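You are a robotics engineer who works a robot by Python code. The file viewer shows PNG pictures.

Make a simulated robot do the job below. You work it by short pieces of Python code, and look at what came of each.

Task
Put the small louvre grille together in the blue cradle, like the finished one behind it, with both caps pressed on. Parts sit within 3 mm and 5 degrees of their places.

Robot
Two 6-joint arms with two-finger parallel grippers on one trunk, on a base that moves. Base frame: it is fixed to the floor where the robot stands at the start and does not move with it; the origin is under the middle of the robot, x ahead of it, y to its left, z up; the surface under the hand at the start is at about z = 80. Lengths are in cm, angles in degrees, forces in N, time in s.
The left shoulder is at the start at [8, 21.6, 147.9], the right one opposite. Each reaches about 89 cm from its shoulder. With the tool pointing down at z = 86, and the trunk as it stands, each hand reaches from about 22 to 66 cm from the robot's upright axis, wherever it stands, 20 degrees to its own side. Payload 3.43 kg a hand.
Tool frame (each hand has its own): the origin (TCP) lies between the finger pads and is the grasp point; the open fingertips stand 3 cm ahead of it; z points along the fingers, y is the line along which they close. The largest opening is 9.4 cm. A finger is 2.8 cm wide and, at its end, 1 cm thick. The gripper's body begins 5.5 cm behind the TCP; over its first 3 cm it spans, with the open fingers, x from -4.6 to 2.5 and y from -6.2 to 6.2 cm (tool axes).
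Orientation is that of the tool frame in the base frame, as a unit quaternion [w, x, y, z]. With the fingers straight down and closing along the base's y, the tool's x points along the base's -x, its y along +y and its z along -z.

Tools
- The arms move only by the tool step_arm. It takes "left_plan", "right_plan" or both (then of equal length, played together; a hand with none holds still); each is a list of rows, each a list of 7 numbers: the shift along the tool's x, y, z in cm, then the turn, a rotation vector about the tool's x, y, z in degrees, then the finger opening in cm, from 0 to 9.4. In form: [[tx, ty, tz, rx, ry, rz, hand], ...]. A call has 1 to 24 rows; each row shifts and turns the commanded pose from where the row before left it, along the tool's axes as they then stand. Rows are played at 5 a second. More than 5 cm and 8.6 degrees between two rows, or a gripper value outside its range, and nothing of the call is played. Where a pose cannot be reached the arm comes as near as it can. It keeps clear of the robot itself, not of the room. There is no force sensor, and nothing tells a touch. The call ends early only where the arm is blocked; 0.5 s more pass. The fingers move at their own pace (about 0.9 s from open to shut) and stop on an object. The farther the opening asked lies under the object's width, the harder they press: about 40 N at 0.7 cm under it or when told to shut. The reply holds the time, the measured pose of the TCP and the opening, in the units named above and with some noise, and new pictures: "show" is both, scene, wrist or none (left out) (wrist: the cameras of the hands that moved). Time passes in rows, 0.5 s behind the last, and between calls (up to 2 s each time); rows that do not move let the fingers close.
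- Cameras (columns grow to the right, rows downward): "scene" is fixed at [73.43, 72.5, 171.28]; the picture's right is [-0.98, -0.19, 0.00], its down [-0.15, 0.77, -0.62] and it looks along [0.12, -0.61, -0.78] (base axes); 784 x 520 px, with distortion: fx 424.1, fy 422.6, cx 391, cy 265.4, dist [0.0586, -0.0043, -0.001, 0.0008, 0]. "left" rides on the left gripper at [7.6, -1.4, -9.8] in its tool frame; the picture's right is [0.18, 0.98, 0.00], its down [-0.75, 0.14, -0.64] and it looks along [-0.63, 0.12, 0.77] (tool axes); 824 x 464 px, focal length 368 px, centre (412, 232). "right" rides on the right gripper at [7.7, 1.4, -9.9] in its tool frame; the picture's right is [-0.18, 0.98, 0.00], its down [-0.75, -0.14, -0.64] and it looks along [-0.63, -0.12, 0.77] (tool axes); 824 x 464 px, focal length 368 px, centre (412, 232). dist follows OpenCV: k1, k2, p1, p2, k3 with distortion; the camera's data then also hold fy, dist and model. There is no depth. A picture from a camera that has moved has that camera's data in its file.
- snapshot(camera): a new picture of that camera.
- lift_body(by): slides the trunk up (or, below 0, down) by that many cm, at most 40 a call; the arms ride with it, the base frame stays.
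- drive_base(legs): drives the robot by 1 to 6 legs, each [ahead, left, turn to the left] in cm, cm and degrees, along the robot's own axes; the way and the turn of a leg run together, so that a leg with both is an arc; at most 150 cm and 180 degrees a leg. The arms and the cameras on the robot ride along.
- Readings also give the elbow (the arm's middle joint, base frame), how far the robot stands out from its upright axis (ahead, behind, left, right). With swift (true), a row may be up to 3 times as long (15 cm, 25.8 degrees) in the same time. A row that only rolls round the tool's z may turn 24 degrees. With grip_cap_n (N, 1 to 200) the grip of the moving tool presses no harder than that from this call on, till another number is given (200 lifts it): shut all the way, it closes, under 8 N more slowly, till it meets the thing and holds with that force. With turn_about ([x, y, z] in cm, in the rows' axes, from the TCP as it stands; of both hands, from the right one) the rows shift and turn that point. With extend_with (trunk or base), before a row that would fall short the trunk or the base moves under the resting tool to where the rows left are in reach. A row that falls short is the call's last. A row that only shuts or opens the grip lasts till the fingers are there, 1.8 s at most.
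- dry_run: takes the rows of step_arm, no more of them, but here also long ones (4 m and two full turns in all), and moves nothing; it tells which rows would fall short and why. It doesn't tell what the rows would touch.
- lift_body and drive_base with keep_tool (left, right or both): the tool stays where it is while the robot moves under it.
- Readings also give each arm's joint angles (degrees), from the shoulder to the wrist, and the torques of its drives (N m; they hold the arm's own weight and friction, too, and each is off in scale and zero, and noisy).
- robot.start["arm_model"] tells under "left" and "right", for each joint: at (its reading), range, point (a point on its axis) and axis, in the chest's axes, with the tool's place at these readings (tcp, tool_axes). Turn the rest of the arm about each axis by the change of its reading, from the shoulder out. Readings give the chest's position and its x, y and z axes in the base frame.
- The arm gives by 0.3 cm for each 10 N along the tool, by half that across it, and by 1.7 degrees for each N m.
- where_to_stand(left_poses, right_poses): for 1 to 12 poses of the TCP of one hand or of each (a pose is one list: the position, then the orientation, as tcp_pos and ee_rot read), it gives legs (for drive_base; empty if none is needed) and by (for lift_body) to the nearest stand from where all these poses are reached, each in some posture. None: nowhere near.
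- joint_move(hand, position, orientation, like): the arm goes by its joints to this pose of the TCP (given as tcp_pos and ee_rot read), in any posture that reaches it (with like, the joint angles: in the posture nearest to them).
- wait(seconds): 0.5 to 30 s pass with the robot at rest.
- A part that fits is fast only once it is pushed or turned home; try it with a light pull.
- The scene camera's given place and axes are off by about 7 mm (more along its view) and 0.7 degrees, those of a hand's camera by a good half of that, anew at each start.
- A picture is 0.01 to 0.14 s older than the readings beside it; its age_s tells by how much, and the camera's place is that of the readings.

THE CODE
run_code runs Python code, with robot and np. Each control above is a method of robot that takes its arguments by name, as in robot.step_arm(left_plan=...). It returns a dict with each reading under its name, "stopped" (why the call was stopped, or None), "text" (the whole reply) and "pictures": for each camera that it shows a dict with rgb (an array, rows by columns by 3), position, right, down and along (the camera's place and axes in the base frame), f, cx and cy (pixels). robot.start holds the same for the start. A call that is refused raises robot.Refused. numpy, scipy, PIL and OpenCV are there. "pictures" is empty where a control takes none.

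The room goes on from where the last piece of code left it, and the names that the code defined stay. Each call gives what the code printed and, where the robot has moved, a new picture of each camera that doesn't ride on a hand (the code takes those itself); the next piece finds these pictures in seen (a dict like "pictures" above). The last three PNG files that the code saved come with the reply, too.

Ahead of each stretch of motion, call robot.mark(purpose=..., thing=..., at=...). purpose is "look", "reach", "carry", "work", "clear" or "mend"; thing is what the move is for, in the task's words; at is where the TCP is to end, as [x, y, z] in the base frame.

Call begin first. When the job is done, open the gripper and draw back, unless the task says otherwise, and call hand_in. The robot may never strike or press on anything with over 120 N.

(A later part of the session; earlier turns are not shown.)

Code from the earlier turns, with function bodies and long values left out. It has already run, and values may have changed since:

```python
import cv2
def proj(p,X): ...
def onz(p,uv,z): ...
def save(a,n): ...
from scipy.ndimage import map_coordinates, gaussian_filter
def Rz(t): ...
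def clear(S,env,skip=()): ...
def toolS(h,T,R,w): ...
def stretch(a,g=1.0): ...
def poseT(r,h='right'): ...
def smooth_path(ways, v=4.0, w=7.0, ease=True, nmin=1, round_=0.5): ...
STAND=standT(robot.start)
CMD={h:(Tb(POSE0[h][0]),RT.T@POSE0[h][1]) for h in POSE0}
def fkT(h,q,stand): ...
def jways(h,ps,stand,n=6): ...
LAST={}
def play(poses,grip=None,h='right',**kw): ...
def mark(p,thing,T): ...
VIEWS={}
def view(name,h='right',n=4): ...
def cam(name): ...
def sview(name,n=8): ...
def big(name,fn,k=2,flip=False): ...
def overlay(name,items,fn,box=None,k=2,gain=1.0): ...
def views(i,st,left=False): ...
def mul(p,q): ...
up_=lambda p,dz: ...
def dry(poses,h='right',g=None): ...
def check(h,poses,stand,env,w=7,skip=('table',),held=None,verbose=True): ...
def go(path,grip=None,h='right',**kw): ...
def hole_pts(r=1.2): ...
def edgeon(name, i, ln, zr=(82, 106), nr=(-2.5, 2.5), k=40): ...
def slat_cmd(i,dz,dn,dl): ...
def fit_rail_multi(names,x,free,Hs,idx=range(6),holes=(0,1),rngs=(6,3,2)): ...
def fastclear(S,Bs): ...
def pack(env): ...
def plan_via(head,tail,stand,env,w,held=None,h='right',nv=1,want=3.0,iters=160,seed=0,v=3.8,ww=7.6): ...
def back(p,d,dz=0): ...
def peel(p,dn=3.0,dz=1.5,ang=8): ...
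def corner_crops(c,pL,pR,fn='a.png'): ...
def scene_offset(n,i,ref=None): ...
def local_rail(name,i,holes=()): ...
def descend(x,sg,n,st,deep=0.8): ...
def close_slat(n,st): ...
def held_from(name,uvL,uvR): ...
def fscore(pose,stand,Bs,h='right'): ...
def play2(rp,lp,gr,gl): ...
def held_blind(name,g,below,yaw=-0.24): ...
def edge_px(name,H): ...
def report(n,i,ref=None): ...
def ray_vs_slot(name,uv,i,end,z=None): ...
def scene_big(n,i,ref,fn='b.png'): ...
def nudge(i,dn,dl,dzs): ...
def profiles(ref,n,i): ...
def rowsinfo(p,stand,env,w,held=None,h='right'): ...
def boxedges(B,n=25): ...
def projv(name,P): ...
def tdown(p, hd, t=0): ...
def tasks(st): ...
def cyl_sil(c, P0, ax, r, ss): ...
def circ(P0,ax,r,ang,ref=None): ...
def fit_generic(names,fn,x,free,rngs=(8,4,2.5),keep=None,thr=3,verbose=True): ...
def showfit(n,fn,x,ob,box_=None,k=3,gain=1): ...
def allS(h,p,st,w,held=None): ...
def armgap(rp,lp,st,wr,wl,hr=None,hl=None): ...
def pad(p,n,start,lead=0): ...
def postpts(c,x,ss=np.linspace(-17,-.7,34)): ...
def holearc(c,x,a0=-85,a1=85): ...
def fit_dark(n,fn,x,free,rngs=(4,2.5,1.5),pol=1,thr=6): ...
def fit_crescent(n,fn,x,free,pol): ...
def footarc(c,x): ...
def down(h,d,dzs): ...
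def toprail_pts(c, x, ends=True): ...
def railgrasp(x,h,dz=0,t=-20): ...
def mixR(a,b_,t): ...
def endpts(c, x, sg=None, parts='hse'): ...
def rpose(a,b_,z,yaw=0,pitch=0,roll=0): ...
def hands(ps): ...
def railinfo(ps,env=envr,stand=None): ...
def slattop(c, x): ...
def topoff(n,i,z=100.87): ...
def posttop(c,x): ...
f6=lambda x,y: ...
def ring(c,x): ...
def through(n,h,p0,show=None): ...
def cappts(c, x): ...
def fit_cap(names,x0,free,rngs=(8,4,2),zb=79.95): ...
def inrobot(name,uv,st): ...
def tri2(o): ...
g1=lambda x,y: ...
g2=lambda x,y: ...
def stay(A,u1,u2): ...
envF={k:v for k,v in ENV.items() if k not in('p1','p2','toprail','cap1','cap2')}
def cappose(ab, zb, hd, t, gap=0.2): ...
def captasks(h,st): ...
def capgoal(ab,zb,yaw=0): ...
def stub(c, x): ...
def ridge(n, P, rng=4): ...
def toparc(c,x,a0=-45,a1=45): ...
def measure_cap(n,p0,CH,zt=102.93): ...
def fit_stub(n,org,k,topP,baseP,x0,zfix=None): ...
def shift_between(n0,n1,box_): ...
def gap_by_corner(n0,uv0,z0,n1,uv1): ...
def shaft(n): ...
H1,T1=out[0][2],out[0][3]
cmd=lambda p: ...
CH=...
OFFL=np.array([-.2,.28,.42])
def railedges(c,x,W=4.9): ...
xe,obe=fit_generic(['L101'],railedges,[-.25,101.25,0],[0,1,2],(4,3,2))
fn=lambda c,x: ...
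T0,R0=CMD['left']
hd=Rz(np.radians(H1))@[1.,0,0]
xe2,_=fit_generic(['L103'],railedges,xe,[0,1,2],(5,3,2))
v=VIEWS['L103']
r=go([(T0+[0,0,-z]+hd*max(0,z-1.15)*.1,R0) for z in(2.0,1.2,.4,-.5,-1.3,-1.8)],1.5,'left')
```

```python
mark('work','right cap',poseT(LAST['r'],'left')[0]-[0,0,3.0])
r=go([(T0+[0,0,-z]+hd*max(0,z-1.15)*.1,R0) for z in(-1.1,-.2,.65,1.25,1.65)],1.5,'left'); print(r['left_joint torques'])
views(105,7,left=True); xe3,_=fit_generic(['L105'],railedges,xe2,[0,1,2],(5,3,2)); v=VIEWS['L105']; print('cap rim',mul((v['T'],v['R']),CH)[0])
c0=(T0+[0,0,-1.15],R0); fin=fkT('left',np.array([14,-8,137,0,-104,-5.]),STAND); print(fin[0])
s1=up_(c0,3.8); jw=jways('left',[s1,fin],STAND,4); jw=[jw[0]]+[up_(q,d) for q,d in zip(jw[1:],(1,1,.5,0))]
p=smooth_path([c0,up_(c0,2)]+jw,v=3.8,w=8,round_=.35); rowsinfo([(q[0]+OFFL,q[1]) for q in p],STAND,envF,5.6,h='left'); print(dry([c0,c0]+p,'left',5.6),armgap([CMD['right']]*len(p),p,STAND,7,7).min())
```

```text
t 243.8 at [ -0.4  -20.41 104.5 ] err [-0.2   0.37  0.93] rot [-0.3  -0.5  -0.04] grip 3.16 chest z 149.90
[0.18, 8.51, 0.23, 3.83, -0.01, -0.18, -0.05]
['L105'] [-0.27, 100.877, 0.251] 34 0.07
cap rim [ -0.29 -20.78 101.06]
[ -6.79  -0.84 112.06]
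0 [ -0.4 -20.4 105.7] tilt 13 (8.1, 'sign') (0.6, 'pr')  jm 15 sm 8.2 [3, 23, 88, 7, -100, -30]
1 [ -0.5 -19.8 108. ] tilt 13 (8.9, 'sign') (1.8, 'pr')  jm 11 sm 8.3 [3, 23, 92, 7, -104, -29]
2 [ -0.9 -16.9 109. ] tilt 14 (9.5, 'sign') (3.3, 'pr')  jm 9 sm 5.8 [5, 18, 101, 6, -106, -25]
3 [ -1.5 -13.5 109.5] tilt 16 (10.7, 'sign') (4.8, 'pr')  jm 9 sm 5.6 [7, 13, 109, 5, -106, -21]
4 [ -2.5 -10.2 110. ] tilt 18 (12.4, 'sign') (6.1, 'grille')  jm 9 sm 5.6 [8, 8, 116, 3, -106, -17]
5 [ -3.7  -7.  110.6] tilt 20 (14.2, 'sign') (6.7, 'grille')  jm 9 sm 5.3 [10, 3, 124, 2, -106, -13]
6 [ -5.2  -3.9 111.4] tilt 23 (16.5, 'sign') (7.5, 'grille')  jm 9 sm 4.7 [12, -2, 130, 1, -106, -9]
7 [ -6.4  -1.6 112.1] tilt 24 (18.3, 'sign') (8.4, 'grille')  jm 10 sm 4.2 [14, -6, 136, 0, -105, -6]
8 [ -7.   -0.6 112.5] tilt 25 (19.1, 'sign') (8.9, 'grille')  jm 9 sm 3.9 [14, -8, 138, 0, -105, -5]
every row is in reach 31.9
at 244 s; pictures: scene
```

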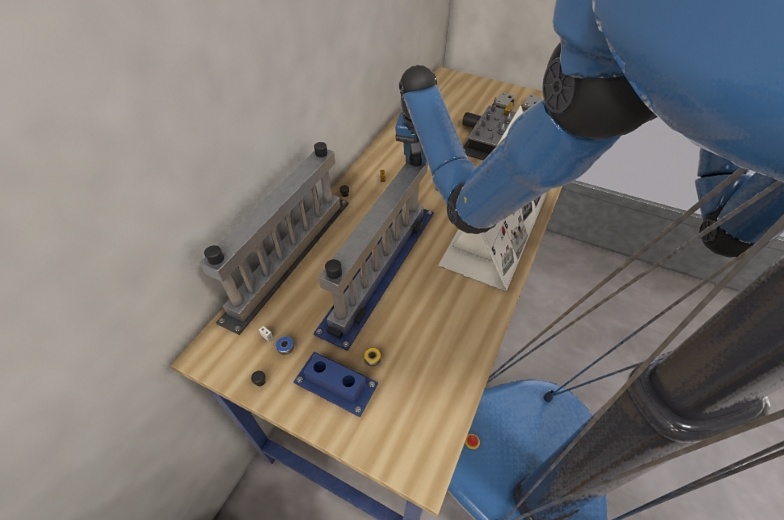

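```python
fin=fkT('left',np.array([16,-14,143,0,-101,-5.]),STAND)
jw=jways('left',[s1,fin],STAND,4); jw=[jw[0]]+[up_(q,d) for q,d in zip(jw[1:],(1,1,.5,0))]
p=smooth_path([c0,up_(c0,2)]+jw,v=3.8,w=8,round_=.35); ok=check('left',p[1:],STAND,envF,5.8); print(fin[0],clear(toolS('left',*fin,7),envF))
mark('clear','right cap',fin[0]); play([c0,c0],[3.1,5.8],'left'); r=go(p,5.8,'left')
views(106,7,left=True); big('L106','a.png',2); save(overlay('S106',[],None,(190,130,450,420),4),'b.png')
```

```text
left 9 rows; arm (8.7, 'sign', 0) tool (1.5, 'pr', 0) held (99, '') joints 4.0 self 2.8 dq 8 q [  16.  -14.  143.    0. -101.   -5.]
[ -8.55   1.66 112.89] (9.6, 'sign')
t 244.6 at [ -0.38 -20.43 104.49] err [-0.17  0.3   0.42] rot [-0.36 -0.27  0.59] grip 5.82 chest z 150.02
t 247.1 at [ -8.82   1.73 113.26] err [-0.27  0.08  0.37] rot [ 0.05 -0.33  0.28] grip 5.82 chest z 150.03
at 247 s; pictures: scene, a.png, b.png
```

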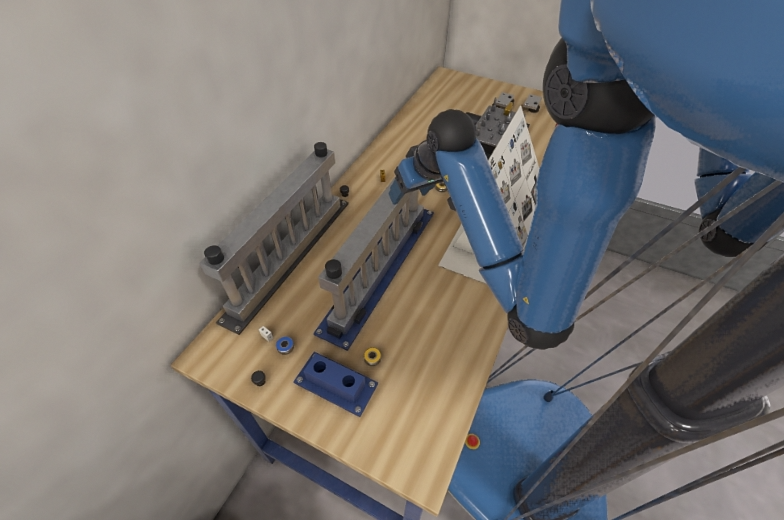

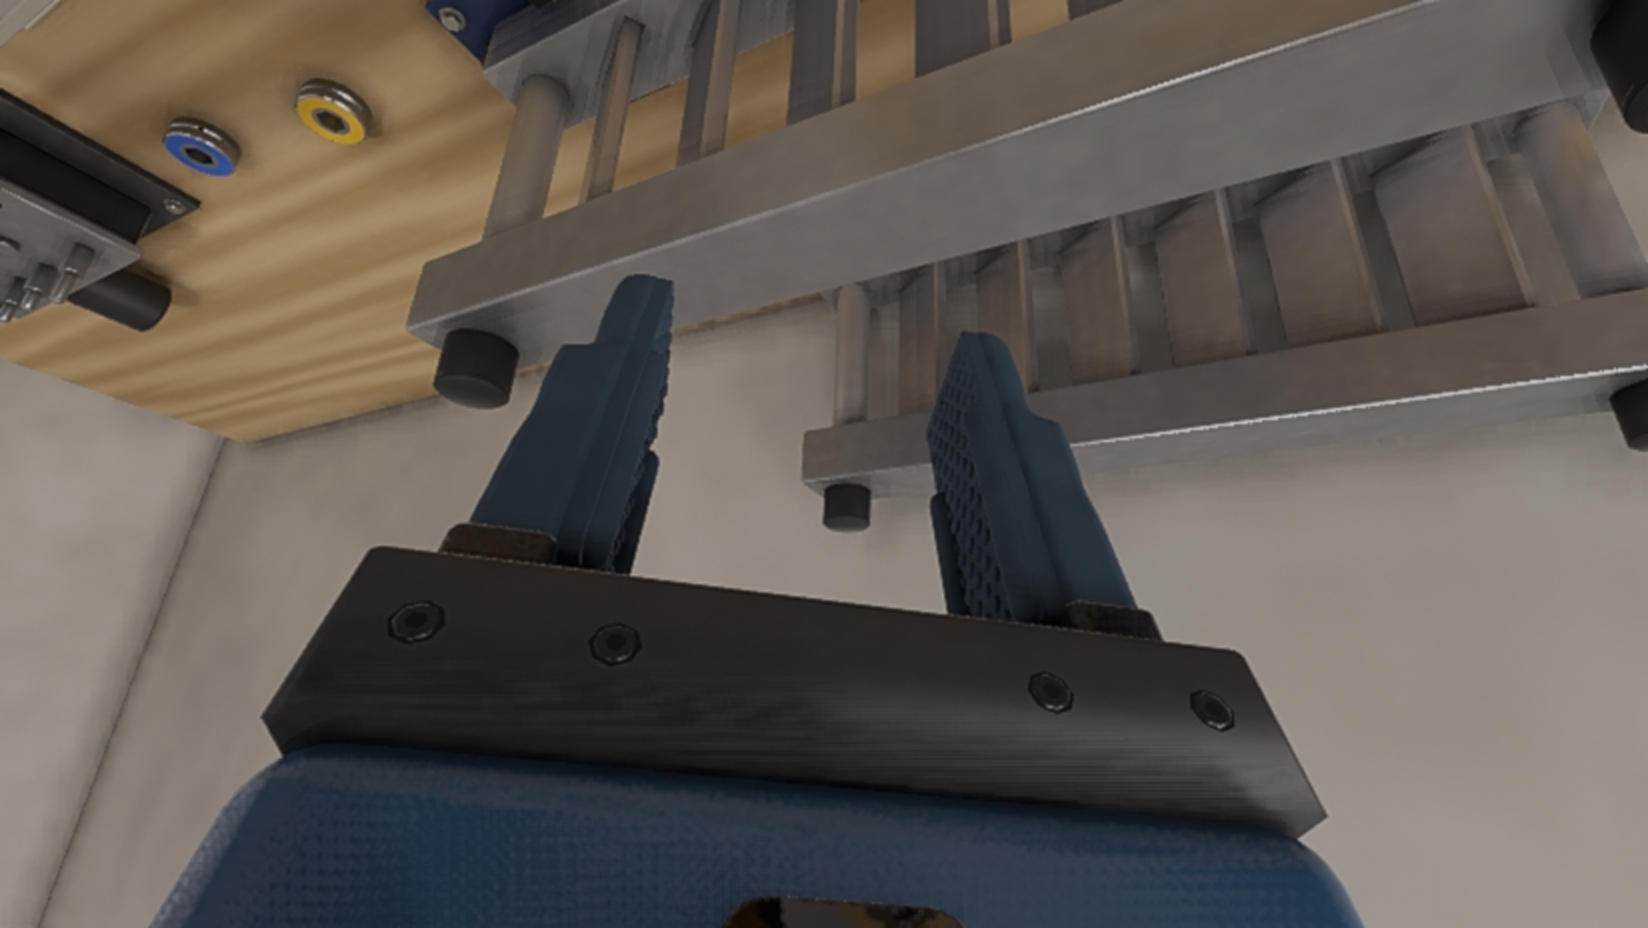

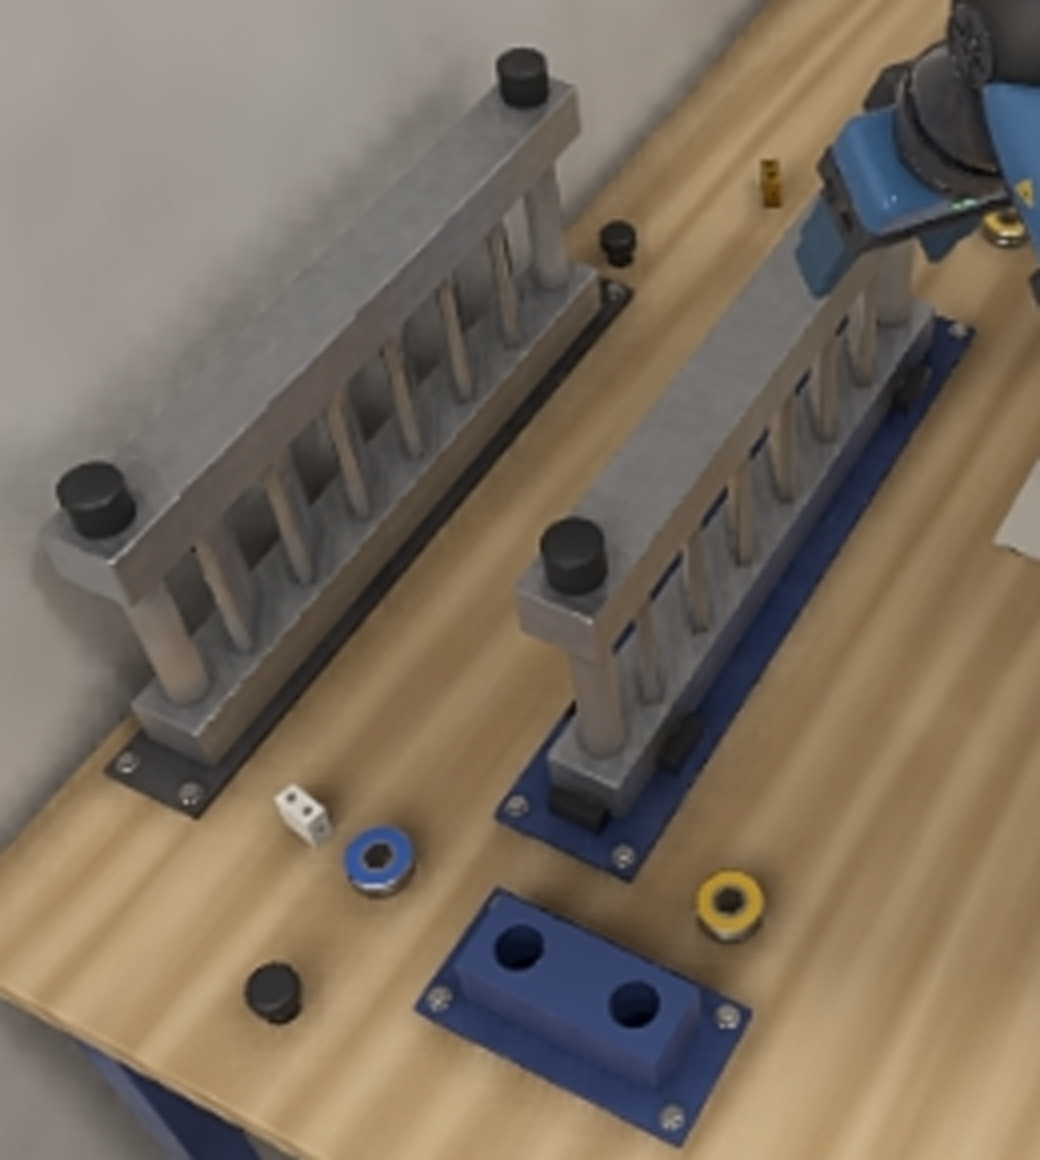

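```python
view('L106','left',12); sview('S106')
print('scene px (1 px = 0.2-0.25 cm): top rail left end',shift_between('S83','S106',(316,279,346,294)),'top rail middle',shift_between('S101','S106',(345,215,385,255)),'bottom rail',shift_between('S70','S106',(322,314,350,336)))
# caps in the scene picture: ours and the finished one's, all seen as standing on the rail
for nm,ab in(('left cap',(-.15,20.08)),('model left',(23.8,27.9)),('model right',(23.8,-13.2))):
    print(nm); fit_cap(['S106'],[*ab,1.62,2.42],[0,1],(3,2,1.5),zb=100.82)
print('right post, hand camera: foot against cap')
xk,obk,fn=fit_cap(['L106'],[-.1,-20.75,1.62,2.42],[0,1],(8,4,2),zb=100.95)
ps_=lambda c,x:cyl_sil(c,np.array([x[0],x[1],84.7]),(lambda a:a/np.linalg.norm(a))(np.array([np.tan(np.radians(x[2])),np.tan(np.radians(x[3])),1])),1.245,np.linspace(.6,9.5,24))
xq,obq=fit_generic(['L106'],ps_,[-.1,-20.75,0,0],[0,2],(5,3,2))
save(np.hstack([overlay('L106',[(proj(cam('L106'),fn(cam('L106'),xk)[0]),(255,0,0)),(proj(cam('L106'),ps_(cam('L106'),xq)[0]),(0,255,0))],None,(190,20,330,220),5)]),'a.png')
s0=robot.start['pictures']['scene']['rgb']; A=VIEWS['S106']['rgb']
save(np.hstack([cv2.resize(x[60:520,160:600],None,fx=2,fy=2,interpolation=cv2.INTER_CUBIC) for x in(s0,A)]),'b.png')
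```

```text
scene px (1 px = 0.2-0.25 cm): top rail left end (array([0.66, 0.81], dtype=float32), 0.679) top rail middle (array([-0.02,  0.13], dtype=float32), 0.993) bottom rail (array([0.27, 0.24], dtype=float32), 0.987)
left cap
['S106'] [-0.195, 20.033, 1.62, 2.42] 40 0.21
model left
['S106'] [23.98, 28.15, 1.62, 2.42] 40 0.26
model right
['S106'] [24.069, -13.072, 1.62, 2.42] 40 0.18
right post, hand camera: foot against cap
['L106'] [-0.004, -20.951, 1.62, 2.42] 38 0.2
['L106'] [-0.148, -20.75, 0.202, 0.0] 38 0.21
at 247 s; pictures: a.png, b.png
```

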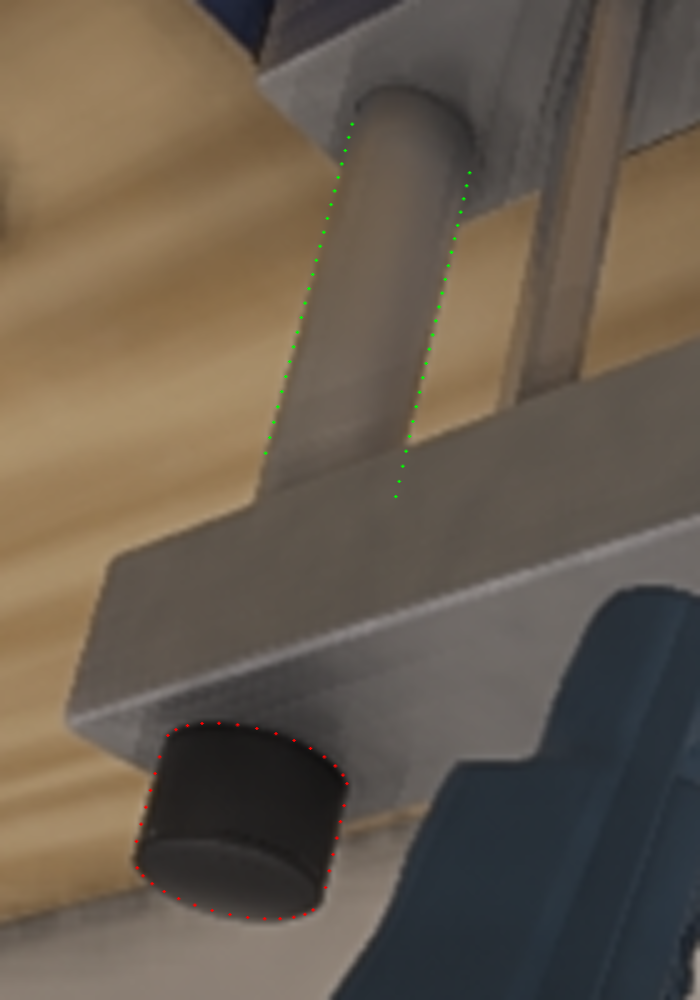

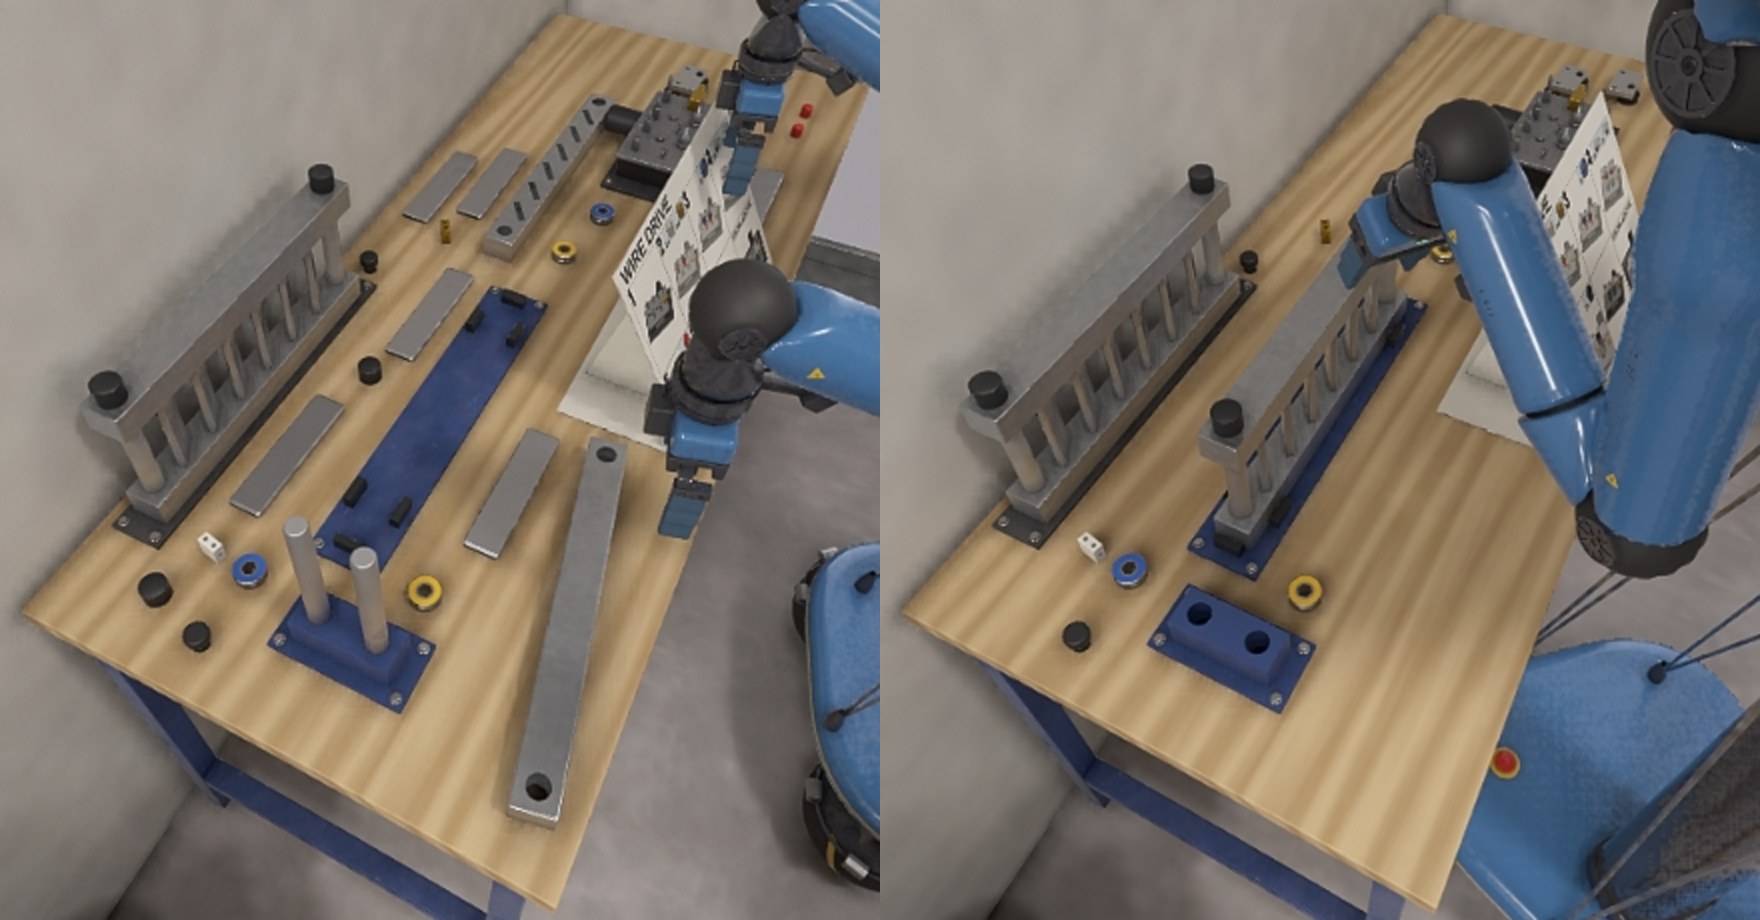

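```python
def railL(c,x,zt,h=3.8):
    # outline of a rail's left part as the scene camera sees it: far top edge, end's lower edge, near lower edge
    P=[];N=[];Tn=[]
    for y in np.linspace(1,16,16): P.append((x[0]+2.45,y,zt-.1)); N.append((1,0,0)); Tn.append((0,1,0))
    for a in np.linspace(1.3,2.2,4): P.append((x[0]+a,x[1],zt-h+.1)); N.append((0,1,0)); Tn.append((1,0,0))
    for a in np.linspace(-2.0,2.0,10): P.append((x[0]+a,x[1]-.1,zt-.03)); N.append((0,1,0)); Tn.append((1,0,0))
    return np.array(P,float),np.array(N,float),np.array(Tn,float)
ims=[]
for n in('S83','S106'):
    c=cam(n); it=[]
    for zt in(100.82,84.67):
        P=np.array([(-.13+s*2.45,y,zt) for s in(1,-1) for y in np.linspace(10,22.6,12)]+[(-.13+a,22.6,zt) for a in np.linspace(-2.4,2.4,8)]); it.append((proj(c,P),(255,0,0)))
    ims.append(stretch(overlay(n,[],None,(312,255,362,345),12))); ims.append(overlay(n,it,None,(312,255,362,345),12))
save(np.hstack([ims[1],ims[3]]),'a.png')
def peak(n,uv,r=2):
    g=gaussian_filter(VIEWS[n]['rgb'].astype(float).mean(-1),.6); U,V=np.meshgrid(np.arange(uv[0]-r,uv[0]+r,.05),np.arange(uv[1]-r,uv[1]+r,.05)); I=map_coordinates(g,[V,U],order=3); k=np.unravel_index(I.argmax(),I.shape); return np.array([U[k],V[k]])
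for n in('S83','S90ref','S100','S101','S106'): print(n,'top corner',onz(cam(n),peak(n,(336.8,285.5)),100.8).round(2),'bottom corner',onz(cam(n),peak(n,(343.8,326)),84.65).round(2))
c=cam('S106'); B_=[onz(c,peak('S106',uv,2.5),81.2) for uv in((319,331),(346,344),(429.5,212))]; print(np.round(B_,2),'cradle centre line a',((B_[0]+B_[1])/2)[0].round(2),'centre b',((B_[1]+B_[2])/2)[1].round(2))
```

```text
S83 top corner [ -2.25  22.55 100.8 ] bottom corner [-2.35 22.5  84.65]
S90ref top corner [ -2.66  22.07 100.8 ] bottom corner [-2.34 22.51 84.65]
S100 top corner [ -2.49  22.55 100.8 ] bottom corner [-2.37 22.54 84.65]
S101 top corner [ -2.49  22.55 100.8 ] bottom corner [-2.39 22.54 84.65]
S106 top corner [ -2.51  22.56 100.8 ] bottom corner [-2.39 22.53 84.65]
[[  3.41  24.8   81.2 ]
 [ -4.25  24.94  81.2 ]
 [ -3.95 -25.17  81.2 ]] cradle centre line a -0.42 centre b -0.11
at 247 s; pictures: a.png
```

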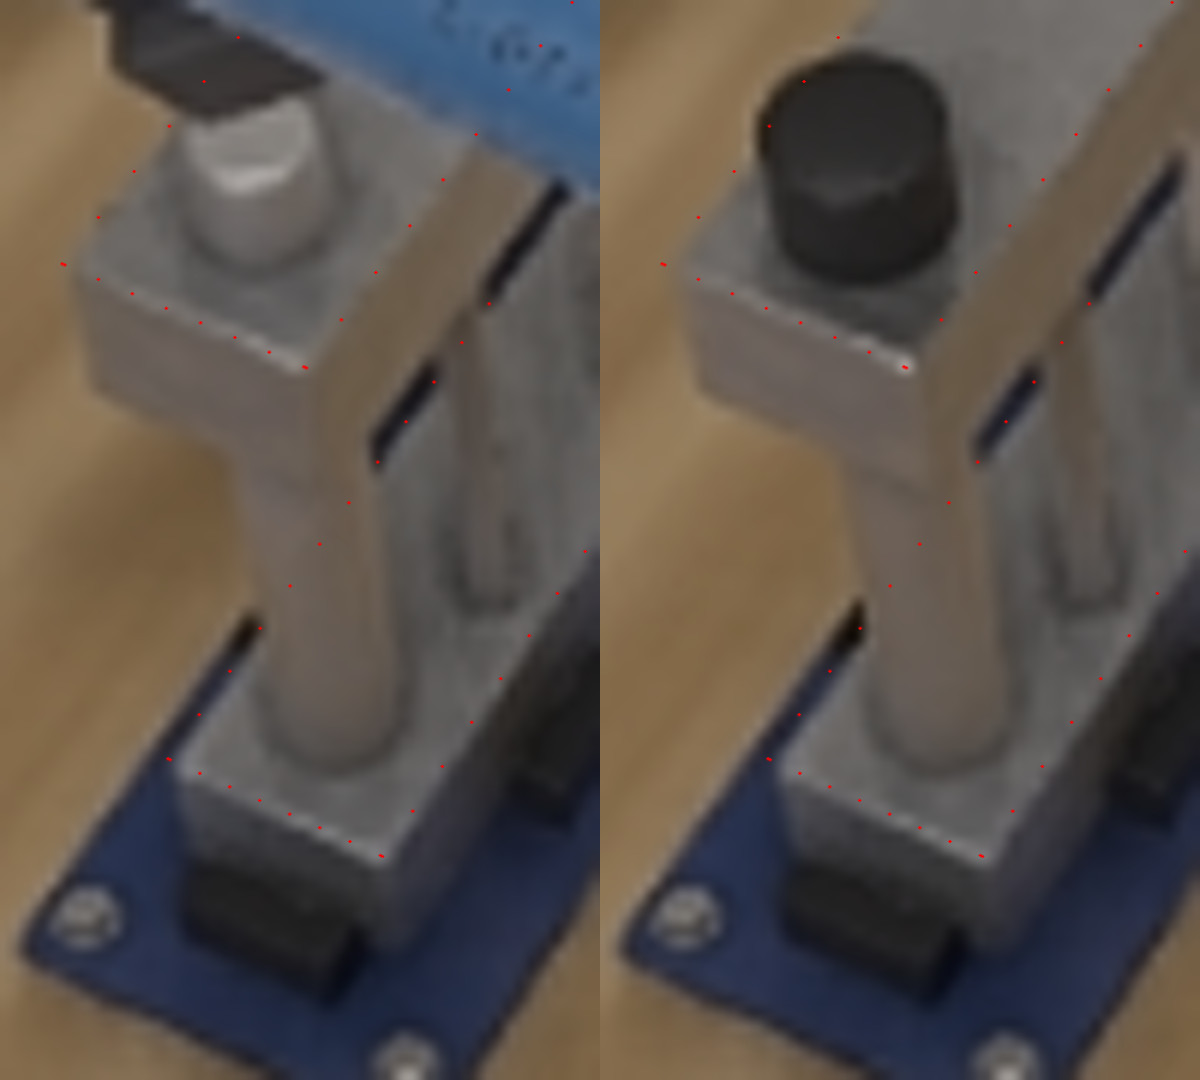

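Request:
hand_in()

```text
Handed in.
```

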